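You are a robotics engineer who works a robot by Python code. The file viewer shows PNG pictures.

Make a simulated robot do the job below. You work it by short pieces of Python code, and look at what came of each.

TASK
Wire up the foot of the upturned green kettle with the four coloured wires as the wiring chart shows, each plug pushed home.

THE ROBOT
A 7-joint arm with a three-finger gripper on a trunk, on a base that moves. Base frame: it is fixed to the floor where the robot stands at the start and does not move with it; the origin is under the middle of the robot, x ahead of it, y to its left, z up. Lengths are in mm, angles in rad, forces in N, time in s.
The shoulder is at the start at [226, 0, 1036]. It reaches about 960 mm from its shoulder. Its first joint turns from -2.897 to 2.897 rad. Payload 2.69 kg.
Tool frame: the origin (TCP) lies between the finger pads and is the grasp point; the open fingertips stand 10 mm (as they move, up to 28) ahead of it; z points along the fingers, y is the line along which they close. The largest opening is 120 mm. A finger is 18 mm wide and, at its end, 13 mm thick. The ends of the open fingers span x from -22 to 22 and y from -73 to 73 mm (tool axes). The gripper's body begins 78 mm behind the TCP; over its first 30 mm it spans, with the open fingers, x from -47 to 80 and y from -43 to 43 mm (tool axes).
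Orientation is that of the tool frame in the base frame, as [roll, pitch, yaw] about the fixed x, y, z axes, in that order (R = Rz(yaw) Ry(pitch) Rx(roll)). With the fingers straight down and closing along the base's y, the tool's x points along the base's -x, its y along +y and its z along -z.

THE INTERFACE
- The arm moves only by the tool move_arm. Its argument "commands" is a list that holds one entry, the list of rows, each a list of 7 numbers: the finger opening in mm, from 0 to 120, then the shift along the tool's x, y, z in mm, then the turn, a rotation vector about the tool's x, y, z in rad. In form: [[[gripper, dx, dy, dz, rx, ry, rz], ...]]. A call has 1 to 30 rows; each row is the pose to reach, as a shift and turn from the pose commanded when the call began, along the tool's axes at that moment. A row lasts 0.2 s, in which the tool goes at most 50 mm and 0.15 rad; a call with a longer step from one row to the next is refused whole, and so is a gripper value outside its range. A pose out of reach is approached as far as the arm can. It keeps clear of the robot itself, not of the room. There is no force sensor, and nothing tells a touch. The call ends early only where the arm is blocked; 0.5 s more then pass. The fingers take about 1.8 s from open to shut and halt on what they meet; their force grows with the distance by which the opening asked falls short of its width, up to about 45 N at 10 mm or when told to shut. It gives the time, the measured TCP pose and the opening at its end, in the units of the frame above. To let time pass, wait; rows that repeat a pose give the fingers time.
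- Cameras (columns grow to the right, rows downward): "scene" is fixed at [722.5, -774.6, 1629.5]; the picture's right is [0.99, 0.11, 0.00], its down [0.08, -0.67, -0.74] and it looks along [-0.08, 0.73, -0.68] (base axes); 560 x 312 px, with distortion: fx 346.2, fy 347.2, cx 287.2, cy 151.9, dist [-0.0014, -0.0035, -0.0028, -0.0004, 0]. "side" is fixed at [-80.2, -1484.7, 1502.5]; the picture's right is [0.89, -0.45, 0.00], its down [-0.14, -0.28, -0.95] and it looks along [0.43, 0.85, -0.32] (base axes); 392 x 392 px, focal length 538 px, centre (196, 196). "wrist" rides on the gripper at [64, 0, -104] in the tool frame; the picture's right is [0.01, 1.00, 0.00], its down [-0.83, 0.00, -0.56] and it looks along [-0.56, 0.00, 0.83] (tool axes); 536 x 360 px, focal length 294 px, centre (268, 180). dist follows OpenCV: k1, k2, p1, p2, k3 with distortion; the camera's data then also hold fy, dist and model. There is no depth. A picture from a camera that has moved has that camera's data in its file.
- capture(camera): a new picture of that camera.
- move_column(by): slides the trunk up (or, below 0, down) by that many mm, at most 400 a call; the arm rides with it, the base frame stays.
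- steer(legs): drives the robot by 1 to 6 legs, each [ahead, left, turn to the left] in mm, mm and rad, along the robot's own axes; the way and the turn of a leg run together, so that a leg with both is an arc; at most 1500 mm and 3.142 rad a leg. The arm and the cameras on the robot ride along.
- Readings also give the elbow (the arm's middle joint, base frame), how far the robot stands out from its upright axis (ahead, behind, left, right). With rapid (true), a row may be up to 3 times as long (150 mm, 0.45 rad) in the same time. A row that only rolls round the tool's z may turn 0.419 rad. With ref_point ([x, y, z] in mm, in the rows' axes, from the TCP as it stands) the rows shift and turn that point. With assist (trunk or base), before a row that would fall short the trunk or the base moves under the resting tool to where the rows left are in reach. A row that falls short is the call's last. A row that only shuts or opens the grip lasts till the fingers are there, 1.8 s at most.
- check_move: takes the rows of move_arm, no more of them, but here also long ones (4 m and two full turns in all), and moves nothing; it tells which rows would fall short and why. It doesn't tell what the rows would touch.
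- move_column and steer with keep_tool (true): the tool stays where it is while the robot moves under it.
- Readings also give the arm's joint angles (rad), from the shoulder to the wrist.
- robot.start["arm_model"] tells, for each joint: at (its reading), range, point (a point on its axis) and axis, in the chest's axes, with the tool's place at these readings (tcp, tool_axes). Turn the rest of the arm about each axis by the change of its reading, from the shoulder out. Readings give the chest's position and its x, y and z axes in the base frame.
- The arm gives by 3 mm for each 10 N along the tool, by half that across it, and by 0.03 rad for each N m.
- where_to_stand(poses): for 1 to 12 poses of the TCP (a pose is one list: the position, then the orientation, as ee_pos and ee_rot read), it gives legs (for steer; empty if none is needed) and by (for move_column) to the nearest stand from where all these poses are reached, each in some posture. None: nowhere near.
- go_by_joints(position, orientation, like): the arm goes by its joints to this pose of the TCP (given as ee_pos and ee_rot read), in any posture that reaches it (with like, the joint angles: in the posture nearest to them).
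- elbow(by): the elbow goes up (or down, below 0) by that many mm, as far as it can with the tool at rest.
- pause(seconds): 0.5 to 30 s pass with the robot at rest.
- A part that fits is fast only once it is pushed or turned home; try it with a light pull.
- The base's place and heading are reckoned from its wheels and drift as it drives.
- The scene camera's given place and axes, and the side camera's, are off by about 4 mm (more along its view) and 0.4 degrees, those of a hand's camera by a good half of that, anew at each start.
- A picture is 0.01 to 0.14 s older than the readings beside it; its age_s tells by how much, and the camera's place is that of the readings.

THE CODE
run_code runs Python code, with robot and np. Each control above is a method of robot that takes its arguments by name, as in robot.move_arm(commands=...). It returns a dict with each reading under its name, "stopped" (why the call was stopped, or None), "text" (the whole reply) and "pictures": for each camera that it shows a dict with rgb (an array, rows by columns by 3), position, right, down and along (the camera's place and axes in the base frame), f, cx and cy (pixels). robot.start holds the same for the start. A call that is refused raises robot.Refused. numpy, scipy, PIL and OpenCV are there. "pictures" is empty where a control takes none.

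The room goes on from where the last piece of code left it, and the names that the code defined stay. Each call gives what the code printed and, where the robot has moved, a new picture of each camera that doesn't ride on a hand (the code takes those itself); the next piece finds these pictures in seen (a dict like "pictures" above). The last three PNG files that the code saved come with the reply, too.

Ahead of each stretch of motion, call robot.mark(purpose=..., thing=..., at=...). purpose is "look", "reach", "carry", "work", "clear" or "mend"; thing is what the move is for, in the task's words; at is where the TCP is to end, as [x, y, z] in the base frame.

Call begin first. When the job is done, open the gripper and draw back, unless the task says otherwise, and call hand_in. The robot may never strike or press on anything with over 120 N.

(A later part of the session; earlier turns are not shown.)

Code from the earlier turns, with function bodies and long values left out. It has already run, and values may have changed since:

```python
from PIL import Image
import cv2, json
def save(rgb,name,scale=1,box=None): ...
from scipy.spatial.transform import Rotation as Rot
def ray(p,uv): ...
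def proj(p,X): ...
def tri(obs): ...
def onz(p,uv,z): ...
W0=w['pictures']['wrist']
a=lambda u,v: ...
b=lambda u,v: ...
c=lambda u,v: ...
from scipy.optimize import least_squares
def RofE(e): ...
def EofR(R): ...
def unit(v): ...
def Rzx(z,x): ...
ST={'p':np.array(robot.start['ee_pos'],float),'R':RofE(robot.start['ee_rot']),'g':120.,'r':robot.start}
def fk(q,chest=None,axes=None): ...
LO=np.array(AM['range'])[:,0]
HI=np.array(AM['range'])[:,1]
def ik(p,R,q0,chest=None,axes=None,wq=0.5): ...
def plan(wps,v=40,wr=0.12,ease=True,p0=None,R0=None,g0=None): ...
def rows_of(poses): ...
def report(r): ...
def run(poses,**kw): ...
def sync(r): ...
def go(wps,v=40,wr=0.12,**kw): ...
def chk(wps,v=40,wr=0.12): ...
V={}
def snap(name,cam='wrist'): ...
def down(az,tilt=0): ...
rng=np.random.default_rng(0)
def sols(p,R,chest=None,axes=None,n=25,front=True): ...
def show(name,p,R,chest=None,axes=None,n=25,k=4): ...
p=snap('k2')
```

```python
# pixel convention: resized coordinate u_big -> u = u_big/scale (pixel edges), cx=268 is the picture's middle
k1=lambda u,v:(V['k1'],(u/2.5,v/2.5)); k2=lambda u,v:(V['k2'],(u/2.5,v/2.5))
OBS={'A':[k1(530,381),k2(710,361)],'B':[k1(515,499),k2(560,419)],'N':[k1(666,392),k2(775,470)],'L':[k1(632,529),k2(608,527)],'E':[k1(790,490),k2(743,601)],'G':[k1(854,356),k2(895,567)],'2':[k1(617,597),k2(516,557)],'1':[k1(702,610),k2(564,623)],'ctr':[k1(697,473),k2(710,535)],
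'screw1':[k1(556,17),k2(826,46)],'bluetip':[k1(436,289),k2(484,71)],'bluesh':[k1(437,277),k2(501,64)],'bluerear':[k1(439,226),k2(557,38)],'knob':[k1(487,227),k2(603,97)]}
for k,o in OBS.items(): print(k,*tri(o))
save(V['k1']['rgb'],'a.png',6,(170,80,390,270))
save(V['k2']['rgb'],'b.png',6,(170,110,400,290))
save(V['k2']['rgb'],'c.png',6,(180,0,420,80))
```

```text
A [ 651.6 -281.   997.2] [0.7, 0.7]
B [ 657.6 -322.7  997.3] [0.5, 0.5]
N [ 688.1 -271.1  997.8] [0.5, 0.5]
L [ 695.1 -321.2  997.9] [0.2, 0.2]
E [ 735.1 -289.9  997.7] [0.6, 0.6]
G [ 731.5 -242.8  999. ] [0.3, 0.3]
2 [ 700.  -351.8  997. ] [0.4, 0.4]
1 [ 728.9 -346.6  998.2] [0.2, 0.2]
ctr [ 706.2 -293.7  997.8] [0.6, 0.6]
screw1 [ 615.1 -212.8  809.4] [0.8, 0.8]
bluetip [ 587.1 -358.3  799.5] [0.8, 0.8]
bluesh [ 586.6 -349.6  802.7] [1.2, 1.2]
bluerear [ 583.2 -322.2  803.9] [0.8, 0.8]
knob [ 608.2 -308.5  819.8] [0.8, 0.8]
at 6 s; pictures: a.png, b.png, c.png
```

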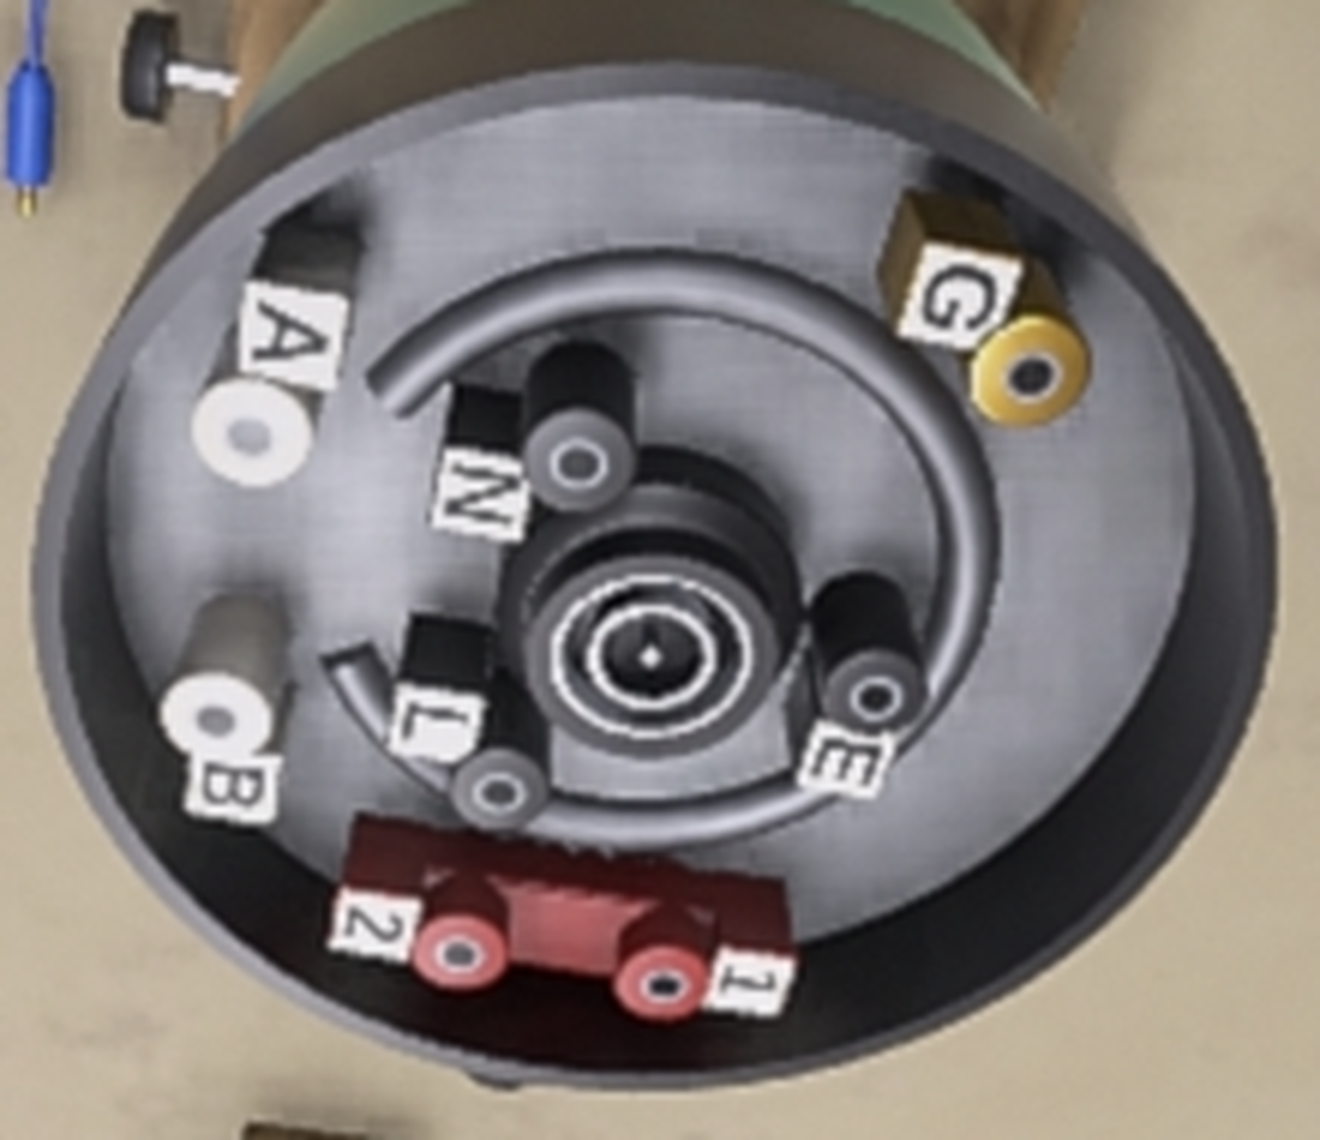

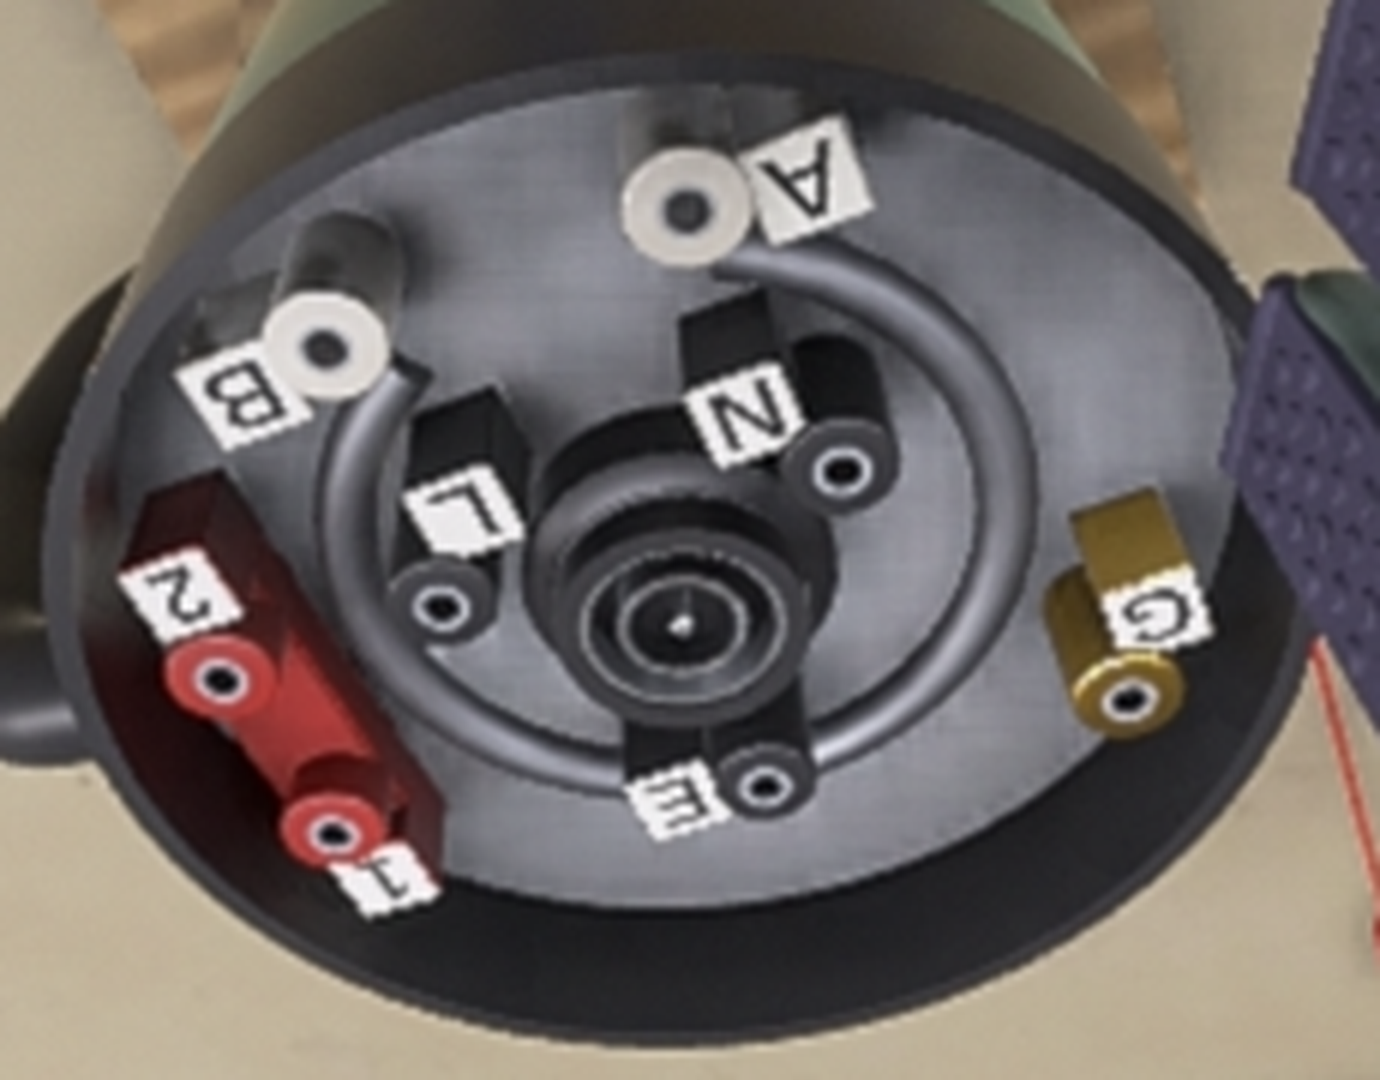

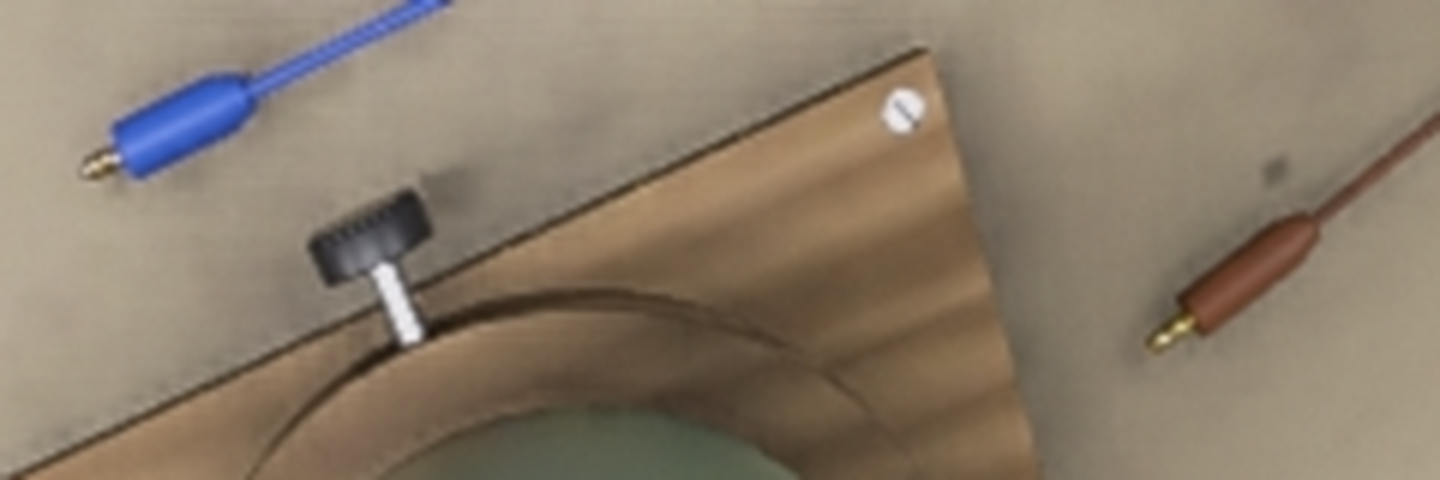

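```python
K1=lambda u,v:(V['k1'],(170+u/6,80+v/6)); K2=lambda u,v:(V['k2'],(170+u/6,110+v/6))
OBS.update({'A':[K1(251,433),K2(687,209)],'B':[K1(216,719),K2(326,348)],'N':[K1(577,464),K2(842,470)],'L':[K1(498,793),K2(441,608)],'E':[K1(875,698),K2(764,787)],'G':[K1(1030,376),K2(1129,700)],'2':[K1(459,955),K2(221,681)],'1':[K1(664,985),K2(334,833)]})
SK={}
for k in 'ABNLEG21': X,e=tri(OBS[k]); SK[k]=X; print(k,X,e)
rim=[K1(660,60),K1(32,570),K1(1278,550),K1(680,1092),K1(1150,940),K1(200,900),K1(300,165),K1(1050,160),K2(680,52),K2(42,560),K2(690,1049),K2(1200,820),K2(200,840),K2(300,150),K2(1050,140)]
def f(x): return [np.linalg.norm(onz(p,uv,x[2])[:2]-x[:2])-x[3] for p,uv in rim]
s=least_squares(f,[706,-294,1005,75]); print(s.x,s.fun)
for z in (998,1002,1006,1010):
    s=least_squares(lambda x:f([x[0],x[1],z,x[2]]),[706,-294,75]); print(z,s.x,np.round(s.cost,2))
print('centre of inner sockets',(SK['N']+SK['L']+SK['E'])/3)
K3=lambda u,v:(V['k2'],(180+u/6,v/6))
for z in (803,808):
    P=[onz(*K3(*uv),z) for uv in [(80,172),(125,148),(215,105),(255,88),(112,123),(139,178)]]
    print(z,[np.round(np.linalg.norm(P[i]-P[0]),1) for i in range(4)],np.linalg.norm(P[4]-P[5]))
    P=[onz(*K3(*uv),z) for uv in [(1147,350),(1192,315),(1285,240),(1316,220),(1180,297),(1205,335)]]
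    print(z,[np.round(np.linalg.norm(P[i]-P[0]),1) for i in range(4)],np.linalg.norm(P[4]-P[5]),P[0],P[3])
```

```text
A [ 651.5 -280.6  997.8] [0.6, 0.6]
B [ 657.6 -322.4  997.9] [0.5, 0.5]
N [ 687.9 -271.   998.7] [0.6, 0.6]
L [ 695.2 -321.   998.6] [0.3, 0.3]
E [ 734.8 -289.8  998.7] [0.4, 0.4]
G [ 731.4 -242.8  999.2] [0.5, 0.5]
2 [ 699.6 -351.   998.3] [0.4, 0.4]
1 [ 728.7 -346.5  998.2] [0.4, 0.4]
[ 708.9 -294.7  998.9   76.3] [-0.7  1.8 -2.1  1.6  6.3 -2.  -0.2 -0.8  1.   0.3  0.1 -1.2 -6.   1.7
  0.2]
998 [ 709.4 -295.1   76.6] 48.48
1002 [ 707.1 -293.3   75. ] 53.01
1006 [ 704.8 -291.6   73.5] 73.49
1010 [ 702.5 -289.8   71.9] 109.92
centre of inner sockets [ 706.  -293.9  998.7]
803 [np.float64(0.0), np.float64(9.5), np.float64(27.7), np.float64(35.6)] 9.61840264915802
803 [np.float64(0.0), np.float64(9.6), np.float64(29.2), np.float64(35.1)] 9.134660769522208 [ 667.8 -171.6  803. ] [ 652.8 -139.8  803. ]
808 [np.float64(0.0), np.float64(9.4), np.float64(27.4), np.float64(35.1)] 9.484553461165413
808 [np.float64(0.0), np.float64(9.5), np.float64(28.8), np.float64(34.6)] 9.007543308215148 [ 666.4 -173.   808. ] [ 651.6 -141.6  808. ]
at 6 s; pictures: none, as the robot has not moved
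```

```python
from scipy.ndimage import map_coordinates, gaussian_filter
def samp(p,uv,sig=0):
    g=p['rgb'].astype(float)
    return np.stack([map_coordinates(g[...,c],[uv[...,1]-0.5,uv[...,0]-0.5],order=1,mode='nearest') for c in range(3)],-1)
def overlay(p,curves,name,box,scale,pts=()):
    im=np.array(Image.fromarray(p['rgb']).crop(box).resize((int((box[2]-box[0])*scale),int((box[3]-box[1])*scale)),Image.LANCZOS))
    for C in curves:
        uv=(proj(p,C)-box[:2])*scale
        cv2.polylines(im,[np.round(uv*16-8).astype(np.int32)],False,(0,255,0),1,cv2.LINE_AA,4)
    for X in pts:
        uv=(proj(p,X)-box[:2])*scale; cv2.drawMarker(im,(int(uv[0]),int(uv[1])),(255,0,255),cv2.MARKER_CROSS,9,1)
    Image.fromarray(im).save(name)
th=np.linspace(0,2*np.pi,181)
def circ(c,r,z=None): return np.stack([c[0]+r*np.cos(th),c[1]+r*np.sin(th),0*th+(c[2] if z is None else z)],1)
C0=np.array([706,-293.9])
res=[]
for z in np.arange(994,1012,0.5):
    for r in np.arange(70,79,0.25):
        sc=0
        for k in ('k1','k2'):
            a_=samp(V[k],proj(V[k],circ(C0,r-0.4,z))); b_=samp(V[k],proj(V[k],circ(C0,r+0.4,z)))
            sc+=np.sqrt(np.abs(a_-b_).sum(1)).mean()
        res.append((sc,z,r))
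res.sort(reverse=True); print(np.array(res[:8]))
_,z,r=res[0]
overlay(V['k1'],[circ(C0,r,z)],'a.png',(170,80,390,270),5); overlay(V['k2'],[circ(C0,r,z)],'b.png',(170,110,400,290),5)
```

```text
[[  17.5 1002.5   75. ]
 [  17.2 1003.    74.8]
 [  17.2 1002.5   74.8]
 [  17.  1002.    75.2]
 [  16.9 1003.    74.5]
 [  16.7 1002.5   75.2]
 [  16.7 1002.    75. ]
 [  16.4 1002.    75.5]]
at 6 s; pictures: a.png, b.png
```

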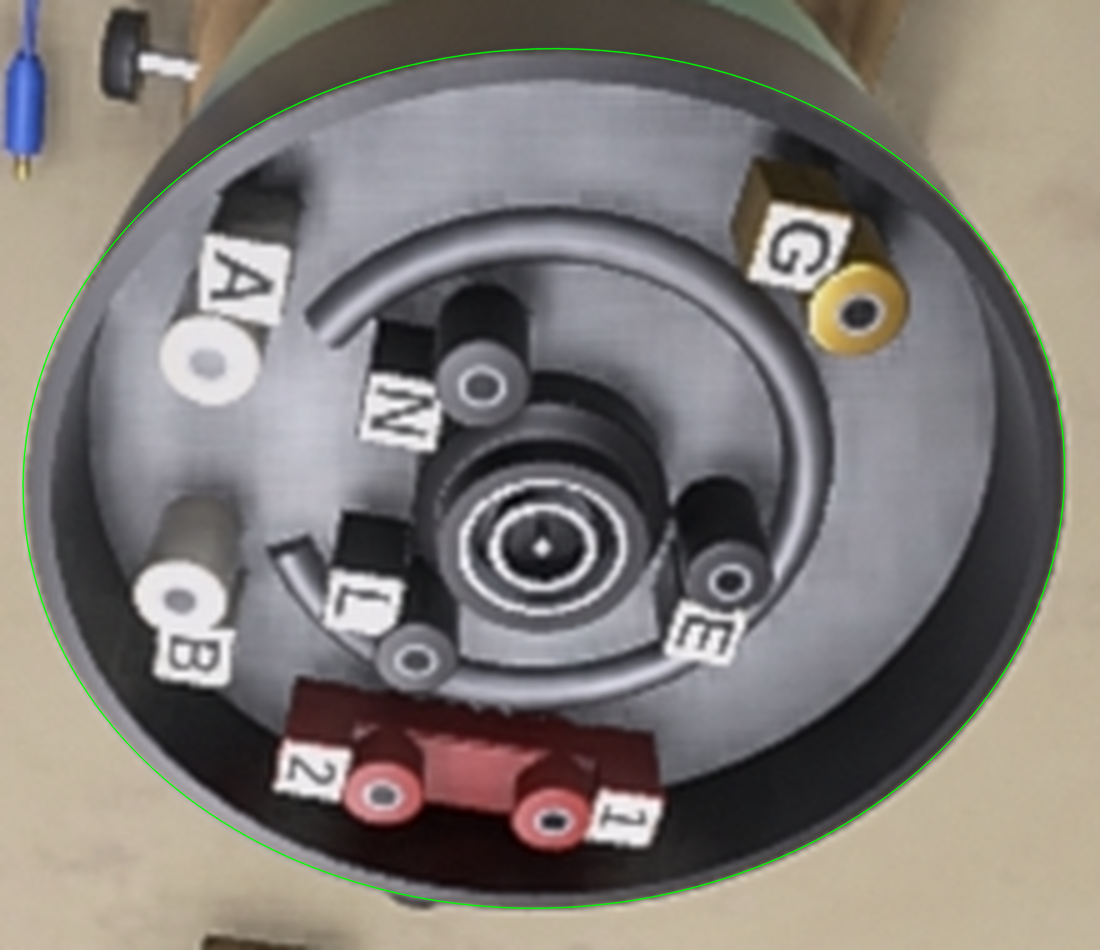

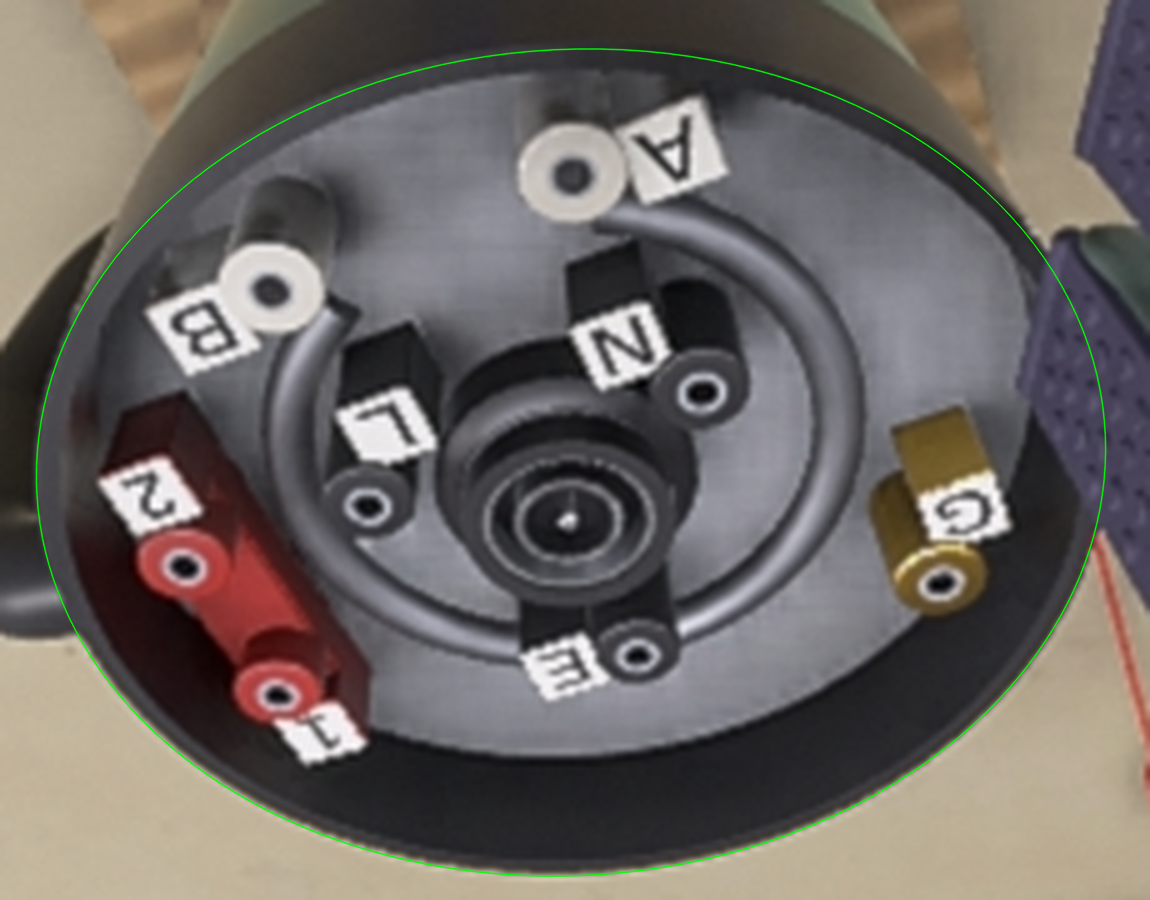

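```python
robot.mark(purpose='reach',thing='brown wire, plug nearest the kettle',at=[654,-144,828])
wps=[((645,-150,1040),down(-45),60),((652,-138,960),down(-60,2),40),((654,-143,885),down(-65,4),26)]
chk(wps)
go(wps,v=40)
p=snap('b1'); save(p['rgb'],'a.png',2.5)
```

```text
every row is in reach
t 8.7 pos [ 650.9 -142.6  884. ] err [-3.1  0.4 -1. ] roterr(mrad) [-3.1 -0.8 -1.2] g 26.2 stopped None
  q [1.326, 1.838, -1.517, 2.009, -1.375, 1.524, -1.321] elbow [344.7, -329.0, 1130.8] chest [125.0, -0.4, 1035.9]
at 9 s; pictures: scene, side, a.png
```

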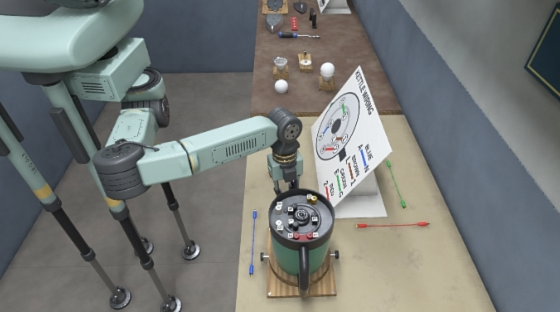

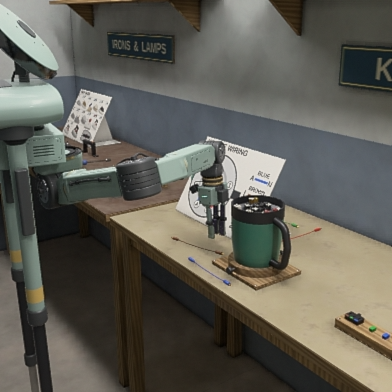

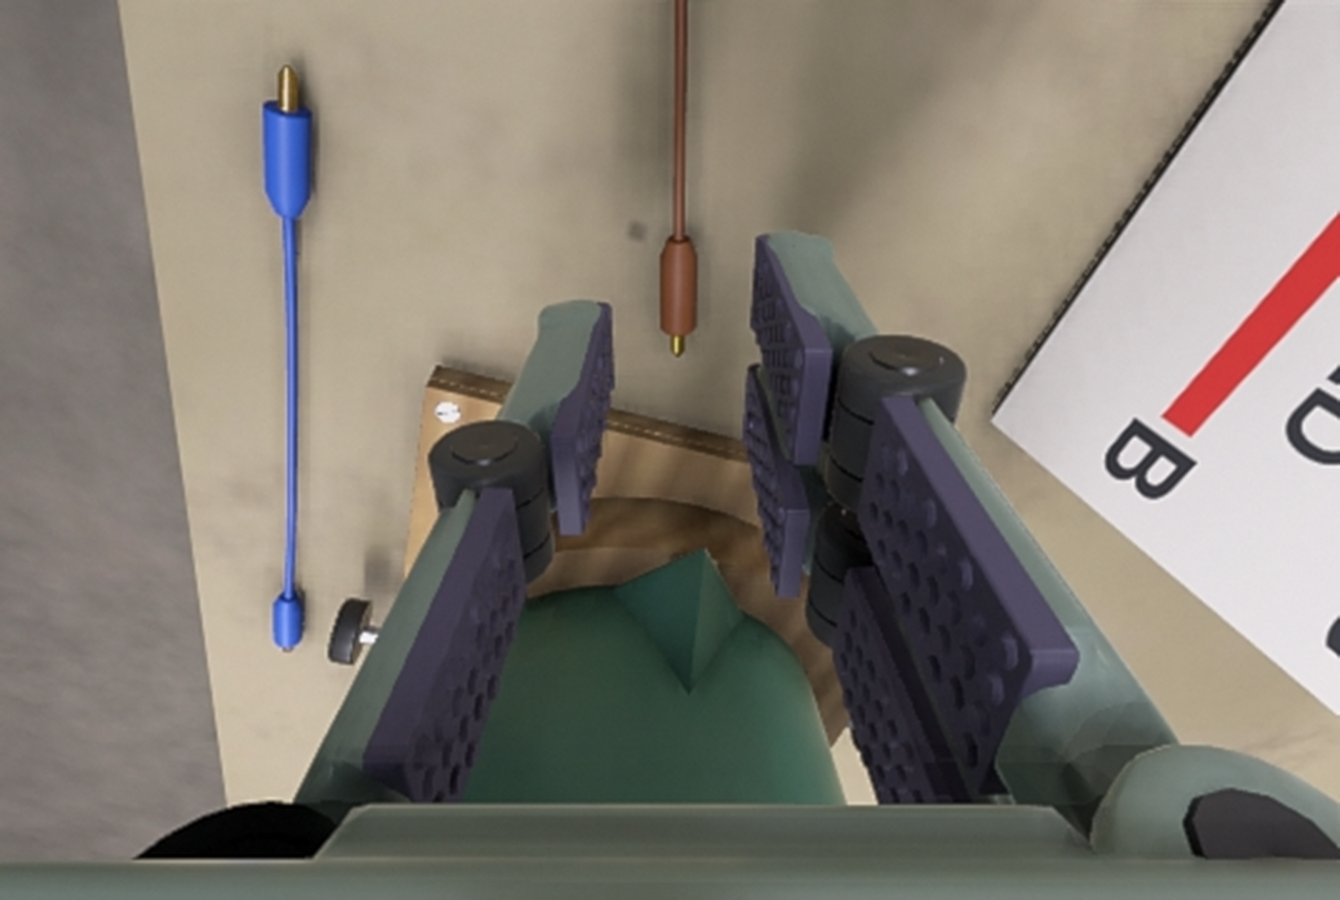

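```python
np.set_printoptions(precision=2,suppress=True)
def camR(p): return np.stack([p['right'],p['down'],p['along']],1)
R0=RofE(robot.start['ee_rot']); p0=np.array(robot.start['ee_pos'])
print(R0.T@(W0['position']-p0)); print(np.round(R0.T@camR(W0),4).tolist())
for k in ('k1','k2','b1'):
    p=V[k]; print(k,p['ee_R'].T@(p['position']-p['ee_p']),np.round(p['ee_R'].T@camR(p),4).tolist())
r=robot.capture(camera='wrist'); print({k:v for k,v in r.items() if k!='pictures'})
save(V['b1']['rgb'],'a.png',10,(205,80,345,180))
save(V['b1']['rgb'],'b.png',10,(90,15,150,100))
save(W0['rgb'],'c.png',2.5)
```

```text
[  63.2    -1.57 -105.4 ]
[[0.0038, -0.8311, -0.5561], [1.0, 0.0042, 0.0006], [0.0018, -0.5561, 0.8311]]
k1 [  63.44    0.44 -104.47] [[0.0004, -0.8319, -0.5549], [1.0, 0.0002, 0.0006], [-0.0005, -0.555, 0.832]]
k2 [  63.41    0.39 -104.4 ] [[0.0039, -0.8318, -0.555], [1.0, 0.0034, 0.0022], [-0.0, -0.5551, 0.8318]]
b1 [  62.33    0.69 -103.12] [[0.0044, -0.8325, -0.5542], [1.0, 0.0044, 0.0013], [0.0014, -0.5542, 0.8324]]
{'stopped': None, 'text': 'taken', 'taken': ''}
at 9 s; pictures: a.png, b.png, c.png
```

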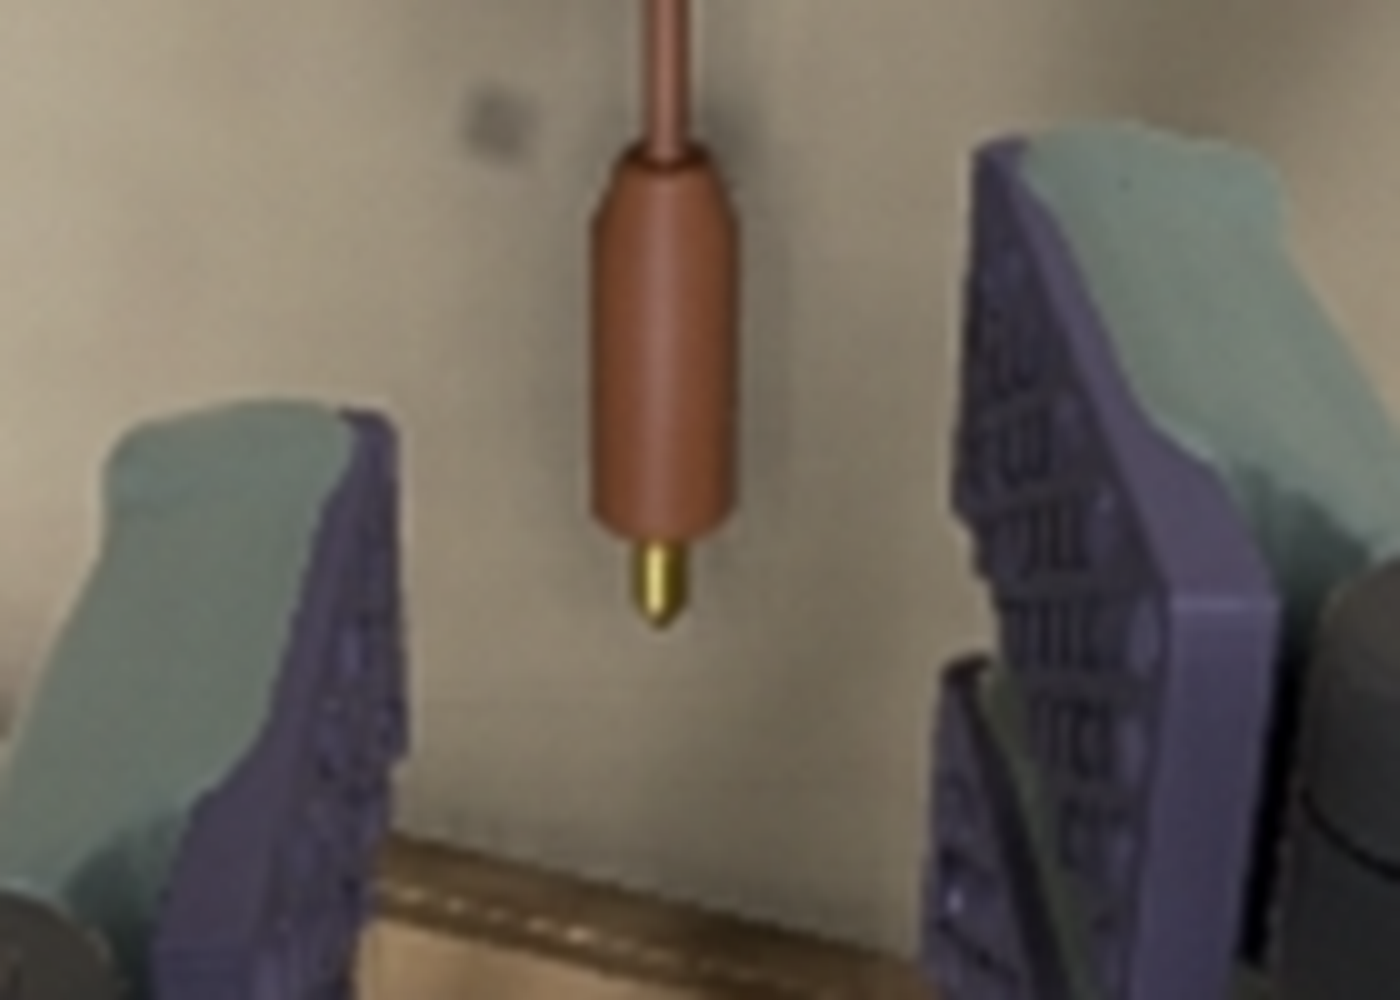

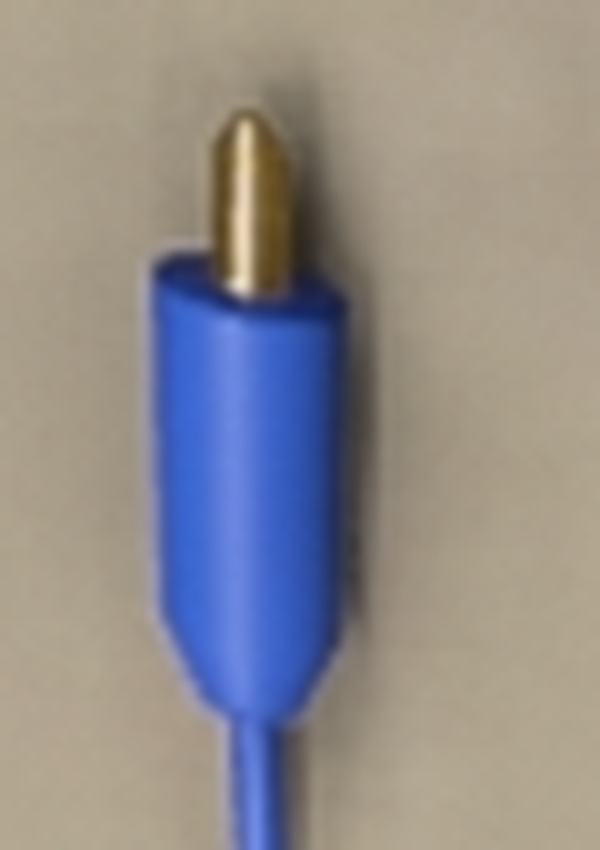

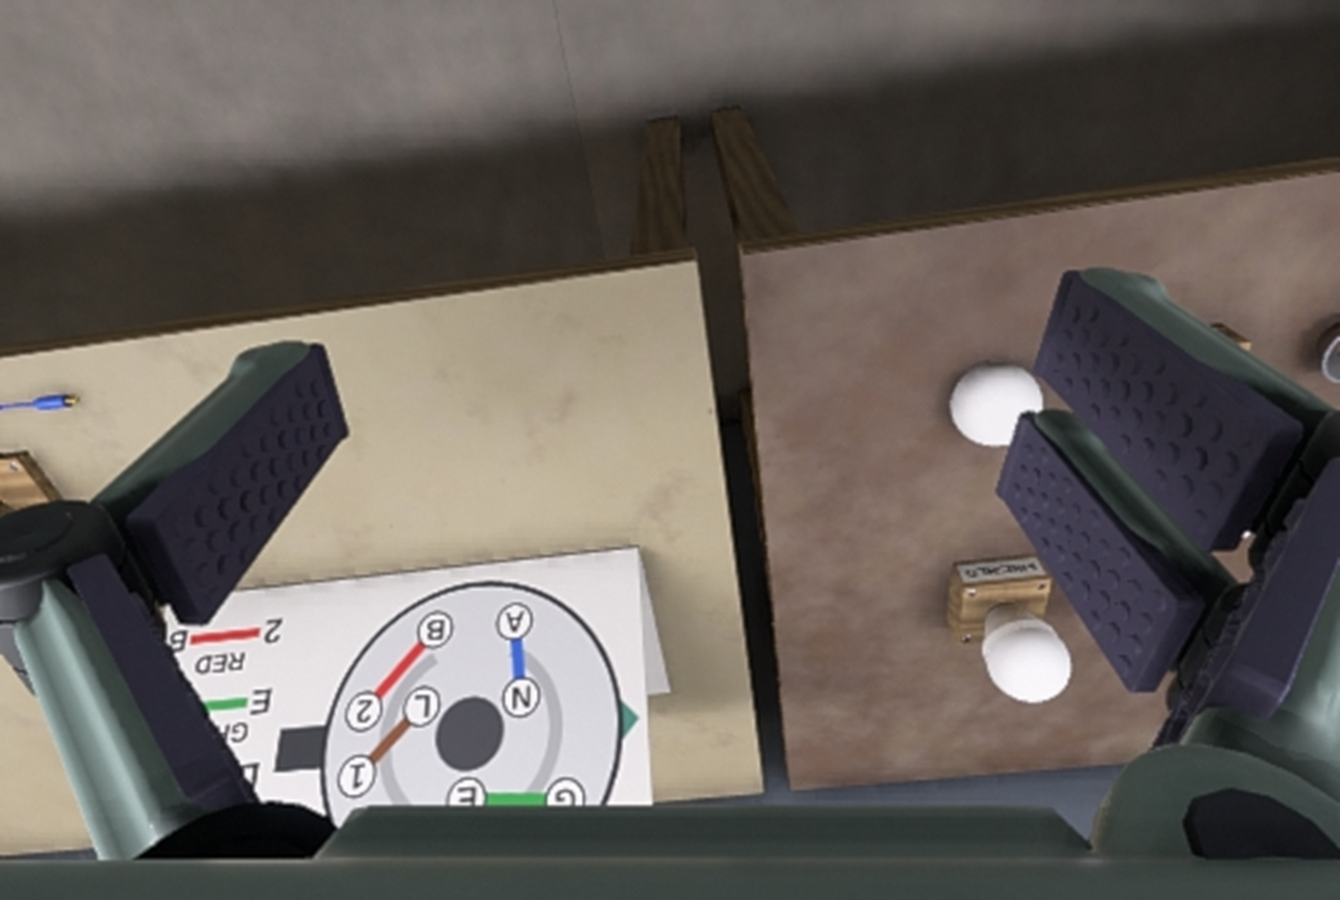

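```python
for k,(pp,RR) in {'k1':((678,-238,1075),down(-70)),'k2':((630,-285,1058),down(-15)),'b1':((654,-143,885),down(-65,4))}.items():
    p=V[k]; print(k,RR.T@(p['position']-pp),np.round(RR.T@camR(p),4).tolist())
def grid(rgb,name,box,scale,step=5):
    im=np.array(Image.fromarray(rgb).crop(box).resize((int((box[2]-box[0])*scale),int((box[3]-box[1])*scale)),Image.BICUBIC))
    im=np.clip(255*(im/255.)**0.7,0,255).astype(np.uint8)
    Image.fromarray(im).save(name)
avg=((V['k1']['rgb'].astype(float)+W0['rgb'])/2).astype(np.uint8)
grid(V['k1']['rgb'],'a.png',(85,125,155,190),14)
grid(V['k1']['rgb'],'b.png',(385,98,475,208),10)
```

```text
k1 [  64.85   -0.98 -102.5 ] [[0.0046, -0.833, -0.5532], [1.0, 0.0039, 0.0024], [0.0001, -0.5533, 0.8331]]
k2 [  64.36   -0.89 -104.3 ] [[0.0012, -0.8318, -0.5551], [1.0, -0.0009, 0.0037], [-0.0036, -0.5551, 0.8318]]
b1 [  64.39   -1.82 -102.04] [[0.0033, -0.8307, -0.5569], [1.0, 0.0039, 0.0002], [0.0021, -0.5568, 0.8307]]
at 9 s; pictures: a.png, b.png
```

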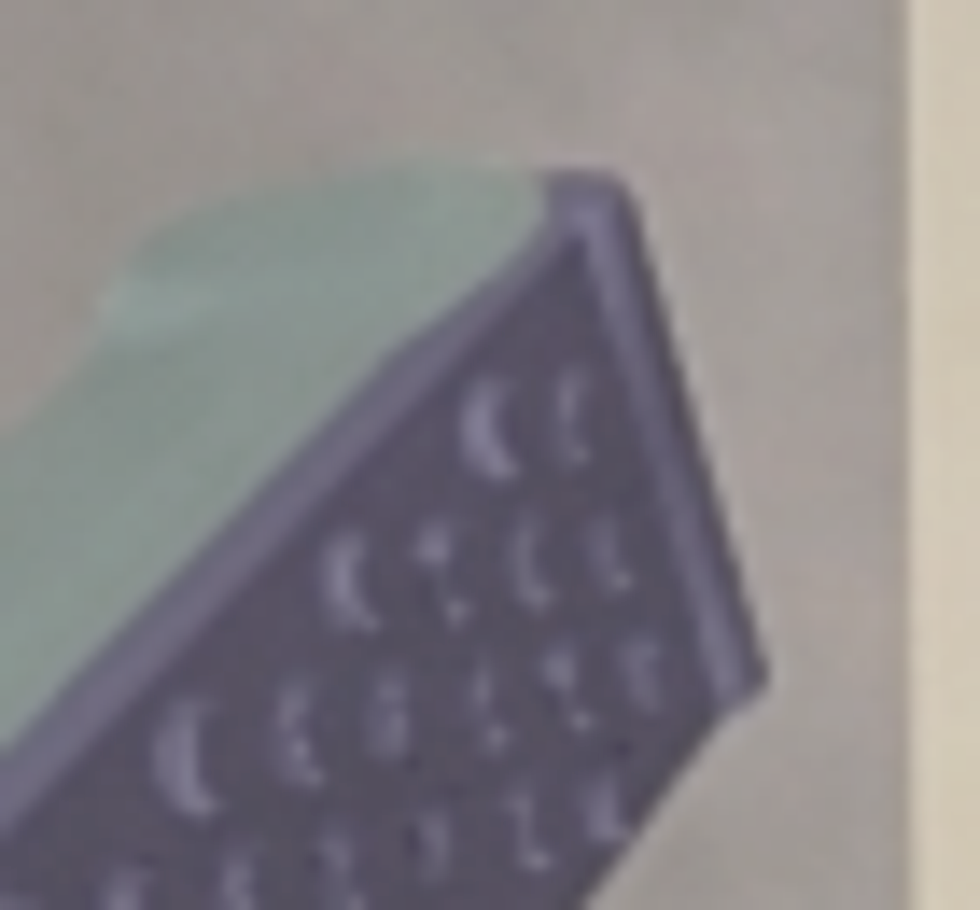

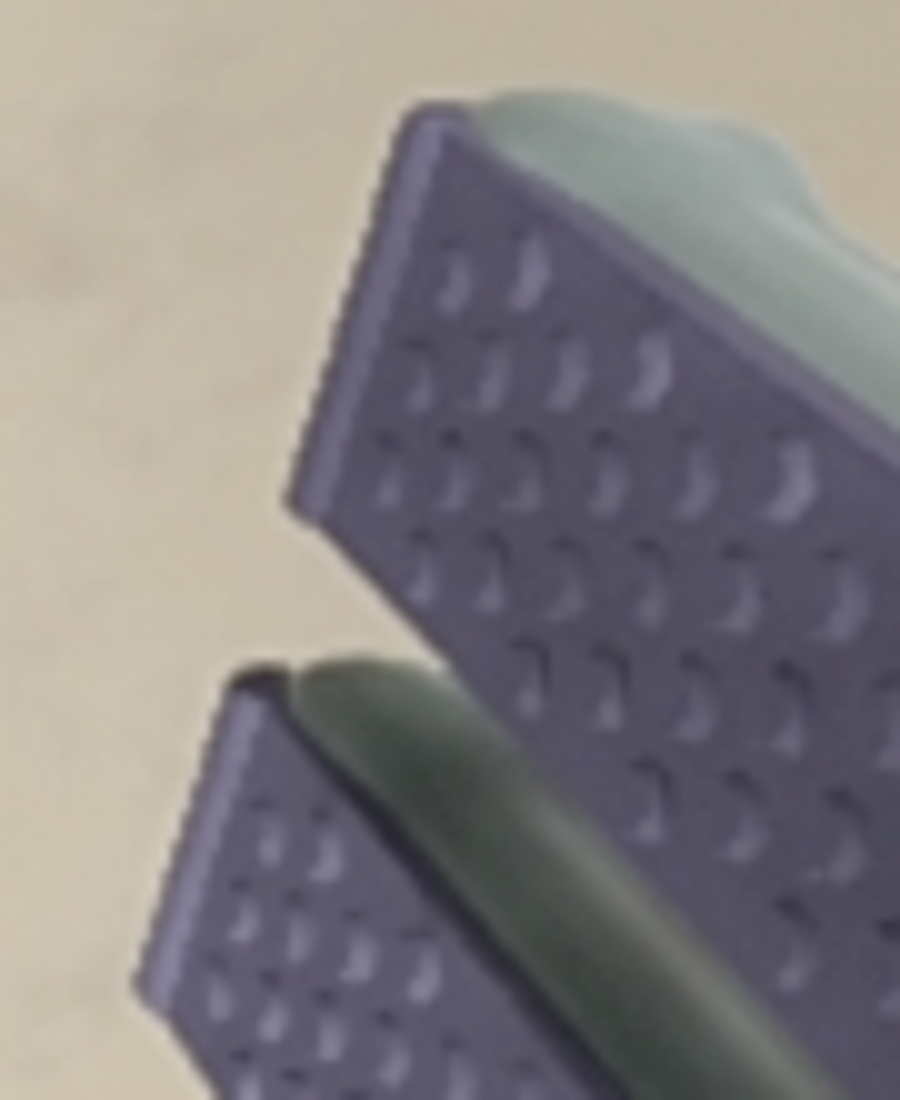

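```python
CT0=np.array([63.6,0,-104.2]); CR0=Rot.from_matrix(np.array([[0.0035,-0.8317,-0.5552],[1,0.003,0.0013],[0.0004,-0.5552,0.8317]])).as_matrix()
def camtool(x): 
    R=Rot.from_rotvec(x[3:6]).as_matrix()@CR0
    return {'position':CT0+x[:3],'right':R[:,0],'down':R[:,1],'along':R[:,2],'f':294.4,'cx':268.,'cy':180.}
def fcorn(x):
    c=camtool(x); r=[]; bv=x[6]; z1=x[7]; z2=x[8]; bx=x[9]
    for (X,s,uv) in [(9-bx,-1,(129.9,137.7)),(-9+bx,-1,(139.9,173.4)),(22-bx,1,(426.0,108.8)),(4+bx,1,(413.4,148.5)),(-4-bx,1,(407.8,165.8)),(-22+bx,1,(398.2,197.0))]:
        r+=list((proj(c,[X,s*(60+bv),z1])-uv)/0.5)
    for (X,s,uv) in [(9-bx,-1,(244.6,121.8)),(-9+bx,-1,(245.9,155.5)),(22-bx,1,(302.3,94.7)),(4+bx,1,(300,131)),(-4-bx,1,(299,146.8))]:
        r+=list((proj(c,[X,s*(13.1+bv),z2])-uv)/0.5)
    return np.r_[r,x[:3]/2,x[3:6]/0.004,(bv-0.5)/0.5,(z1-10)/0.4,(bx-0.3)/0.5]
s=least_squares(fcorn,[0,0,0,0,0,0,.5,10,28,.3]); print(s.x[:3],s.x[3:6]*1000,s.x[6:]); print(s.fun*0.5)
print('sd',np.sqrt(np.diag(np.linalg.inv(s.jac.T@s.jac)))*[1,1,1,1000,1000,1000,1,1,1,1])
XC=s.x[:6].copy()
```

```text
[-0.82 -2.07  1.81] [ 1.38 -0.08  0.59] [ 0.04  9.93 27.34  0.2 ]
[-0.1   0.14 -0.06 -0.08 -0.35  0.04 -0.1   0.1   0.26 -0.35  0.    0.18
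 -0.06  0.16  0.1  -0.49  0.27 -0.11  0.06  0.24 -0.02  0.16 -0.2  -0.52
  0.45  0.17 -0.01  0.07 -0.46 -0.09 -0.1 ]
sd [0.44 0.52 0.55 3.17 3.66 1.95 0.13 0.39 0.55 0.08]
at 9 s; pictures: none, as the robot has not moved
```

```python
CT=camtool(XC); CTR=camR(CT)
def setpose(p,tp,tR):
    p['tp']=np.array(tp,float); p['tR']=tR
    p['position']=tp+tR@CT['position']; R=tR@CTR; p['right'],p['down'],p['along']=R[:,0],R[:,1],R[:,2]
def fixcam(p):
    if 'raw' not in p: p['raw']=(p['position'].copy(),Rot.from_matrix(camR(p)).as_matrix())
    cp,cR=p['raw']; R1=cR@CR0.T; 
    R=Rot.from_matrix(np.array([R1,p['ee_R']])).mean().as_matrix()
    p1=cp-R@CT0
    p['prior']=((p1+p['ee_p'])/2,R); setpose(p,*p['prior'])
def snap(name,cam='wrist'):
    r=robot.capture(camera=cam); p=r['pictures'][cam]
    if cam=='wrist':
        p['ee_p']=np.array(ST['r']['ee_pos'],float); p['ee_R']=RofE(ST['r']['ee_rot']); p['cmd']=(ST['p'].copy(),ST['R'].copy()); p['g']=ST['r']['gripper_width']; fixcam(p)
    V[name]=p; return p
for k in ('k1','k2','b1'): fixcam(V[k])
for k in 'ABNLEG21': X,e=tri(OBS[k]); SK[k]=X; print(k,X,e)
B1=lambda u,v:(V['b1'],(205+u/10,80+v/10)); b1=lambda u,v:(V['b1'],(u/2.5,v/2.5))
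OBS['brtip']=[K3(1147,350),B1(659,630)]; OBS['brrear']=[K3(1314,221),B1(667,160)]; OBS['spot']=[K3(1274,171),B1(497,125)]
OBS['screw1']=[k1(556,17),K3(903,110),b1(447,411)]; OBS['bluerear']=[k1(439,226),K3(252,89),b1(289,598)]
for k in ('brtip','brrear','spot','screw1','bluerear','bluetip'): print(k,*tri(OBS[k]))
```

```text
A [ 650.14 -282.55  997.08] [0.5, 0.5]
B [ 656.13 -323.95  997.39] [0.5, 0.5]
N [ 686.36 -273.12  997.59] [0.5, 0.5]
L [ 693.56 -322.78  997.78] [0.5, 0.5]
E [ 733.18 -291.87  997.33] [0.5, 0.5]
G [ 729.99 -245.07  997.55] [0.5, 0.5]
2 [ 697.8  -352.46  997.66] [0.4, 0.4]
1 [ 726.94 -348.23  997.28] [0.4, 0.4]
brtip [ 666.7  -175.39  803.43] [0.4, 0.4]
brrear [ 652.17 -144.32  803.88] [0.1, 0.1]
spot [ 642.75 -149.09  797.87] [0.5, 0.5]
screw1 [ 613.57 -215.21  810.21] [0.4, 0.7, 0.5]
bluerear [ 582.01 -324.5   804.62] [0.7, 0.5, 0.3]
bluetip [ 586.04 -359.69  800.8 ] [0.4, 0.4]
at 9 s; pictures: none, as the robot has not moved
```

```python
BB=lambda u,v:(V['b1'],(90+u/10,15+v/10))
P=[onz(*BB(*uv),803.6) for uv in [(246,108),(251,285),(250,622),(256,718),(160,450),(345,470),(213,200),(294,210)]]
print([np.round(np.linalg.norm(P[i]-P[0]),1) for i in range(4)],P[0],P[3])
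P=[onz(*B1(*uv),803.6) for uv in [(659,630),(664,505),(666,222),(667,155),(591,400),(739,400),(633,570),(689,570),(644,60),(691,60)]]
print([np.round(np.linalg.norm(P[i]-P[0]),1) for i in range(4)],np.linalg.norm(P[4]-P[5]),np.linalg.norm(P[6]-P[7]),np.linalg.norm(P[8]-P[9]),P[0],P[3])
def dirv(az): return np.array([np.cos(np.radians(az)),np.sin(np.radians(az)),0])
def pickpose(tip,az,ztab,phi=4,xt=35,c=0.3):
    ph=np.radians(phi); z=ztab+c+22*np.sin(ph)+27.8*np.cos(ph)
    p=np.array([tip[0],tip[1],0])-dirv(az)*(xt/np.cos(ph)+(z-ztab-4.7)*np.tan(ph)); p[2]=z
    return p,down(az,phi)
pp,RR=pickpose([666.7,-175.4],-65,799); print(pp)
go([(pp+[0,0,12],RR,22)],v=25)
p=snap('b2'); grid(p['rgb'],'a.png',(205,60,345,190),9); print(p['tp']-ST['p'])
```

```text
[np.float64(0.0), np.float64(9.3), np.float64(29.2), np.float64(35.2)] [ 557.78 -145.05  803.6 ] [ 562.86 -179.9   803.6 ]
[np.float64(0.0), np.float64(9.7), np.float64(29.8), np.float64(34.2)] 9.755415125287056 3.8401378074662937 2.8750806020686124 [ 666.21 -175.23  803.6 ] [ 651.95 -144.11  803.6 ]
[ 651.14 -142.03  828.57]
t 9.6 pos [ 652.6 -142.8  839. ] err [ 1.46 -0.77 -1.57] roterr(mrad) [-3.14 -0.81  0.83] g 22.2 stopped None
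  q [1.316, 1.787, -1.602, 2.03, -1.457, 1.468, -1.3] elbow [350.6, -332.0, 1111.9] chest [125.0, -0.4, 1036.0]
[ 0.76 -1.04 -1.86]
at 10 s; pictures: scene, side, a.png
```

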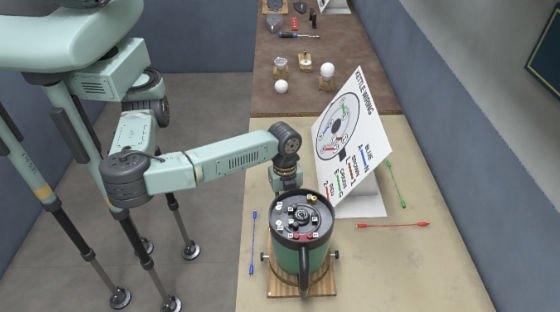

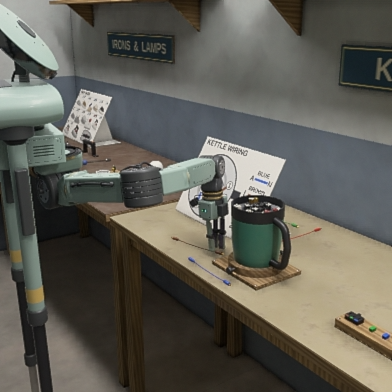

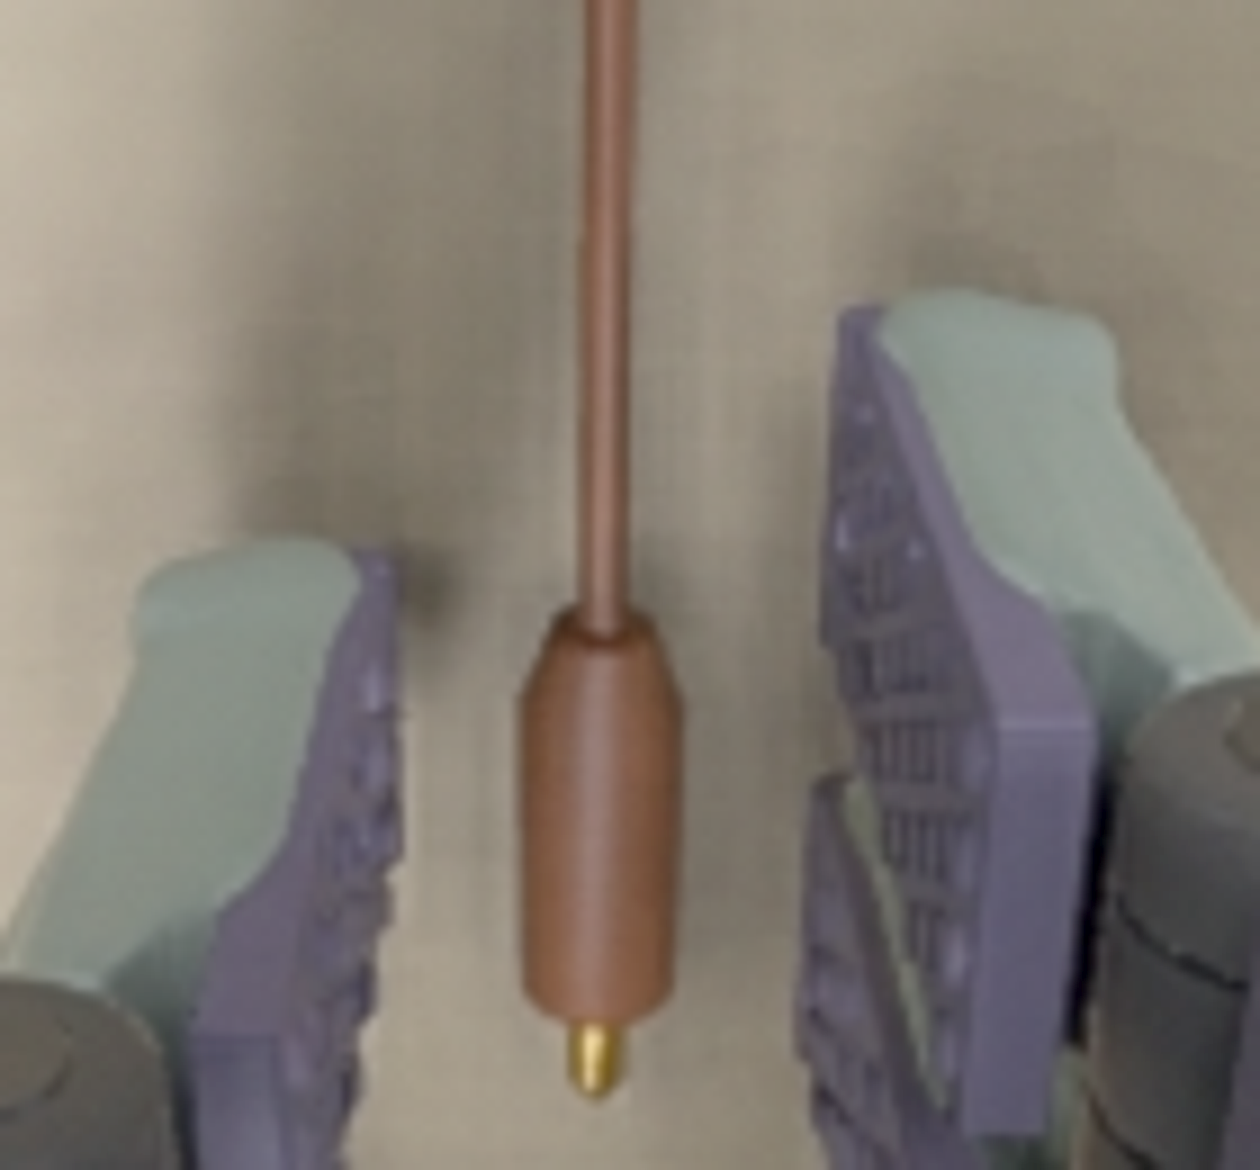

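```python
PROF=[(0,0.5),(2.5,1.95),(9.7,1.95),(9.7,4.85),(29.5,4.85),(35,2.9)]
def plugcurves(tip,d):
    d=unit(d); e1=unit(np.cross(d,[0.3,0.2,1] if abs(d[2])<0.9 else [1,0,0])); e2=np.cross(d,e1)
    t=np.linspace(0,2*np.pi,41)
    return [np.array(tip)-d*s+r*(np.outer(np.cos(t),e1)+np.outer(np.sin(t),e2)) for s,r in PROF]
def plugoutline(p,tip,d):
    C=[proj(p,c) for c in plugcurves(tip,d)]
    return [cv2.convexHull(np.concatenate(C[:3]).astype(np.float32))[:,0],cv2.convexHull(np.concatenate(C[3:]).astype(np.float32))[:,0]]
def showplug(p,plugs,name,box=None,scale=8,curves=(),pts=(),gamma=0.7):
    if box is None:
        c=proj(p,np.array(plugs[0][0])-17*unit(plugs[0][1])); box=(int(c[0]-70),int(c[1]-60),int(c[0]+70),int(c[1]+60))
    im=np.array(Image.fromarray(p['rgb']).crop(box).resize((int((box[2]-box[0])*scale),int((box[3]-box[1])*scale)),Image.BICUBIC))
    im=np.clip(255*(im/255.)**gamma,0,255).astype(np.uint8)
    for tip,d in plugs:
        for h in plugoutline(p,tip,d): cv2.polylines(im,[np.round((h-box[:2])*scale*16-8).astype(np.int32)],True,(0,255,255),1,cv2.LINE_AA,4)
    for C in curves: cv2.polylines(im,[np.round((proj(p,C)-box[:2])*scale*16-8).astype(np.int32)],False,(0,255,0),1,cv2.LINE_AA,4)
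    for X in pts:
        uv=(proj(p,X)-box[:2])*scale; cv2.drawMarker(im,(int(uv[0]),int(uv[1])),(255,0,255),cv2.MARKER_CROSS,11,1)
    Image.fromarray(im).save(name); return box
B2=lambda u,v:(V['b2'],(205+u/9,60+v/9))
OBS['brtip'].append(B2(596,1102)); OBS['brrear'].append(B2(603,622)); OBS['spot'].append(B2(412,585))
for k in ('brtip','brrear','spot'): print(k,*tri(OBS[k]),tri(OBS[k][1:])[0])
p=V['b2']
for z in (802.6,803.6,804.6):
    P=[onz(*B2(*uv),z) for uv in [(596,1102),(603,622),(521,850),(679,850)]]
    print(z,P[0],np.linalg.norm(P[1]-P[0]),np.linalg.norm(P[2]-P[3]),'tool',p['tR'].T@(P[0]-p['tp']),p['tR'].T@(P[1]-p['tp']))
tip=onz(*B2(596,1102),803.6); d=unit(tip-onz(*B2(603,622),803.6))
showplug(p,[(tip,d)],'a.png')
```

```text
brtip [ 666.75 -175.35  803.16] [0.5, 0.4, 0.2] [ 666.66 -175.62  802.66]
brrear [ 652.22 -144.2   803.39] [0.2, 0.3, 0.3] [ 652.94 -145.83  799.49]
spot [ 642.64 -149.11  797.9 ] [0.6, 0.4, 0.2] [ 642.17 -148.52  799.12]
802.6 [ 666.89 -175.56  802.6 ] 34.502435240440605 9.460868497640368 tool [-33.06  -0.2   38.62] [ 1.35 -0.13 36.1 ]
803.6 [ 666.54 -174.85  803.6 ] 34.24427593020599 9.390078964421894 tool [-32.34  -0.21  37.56] [ 1.81 -0.14 35.07]
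804.6 [ 666.19 -174.14  804.6 ] 33.98611661997133 9.319289431203444 tool [-31.62  -0.23  36.51] [ 2.27 -0.15 34.03]
at 10 s; pictures: a.png
```

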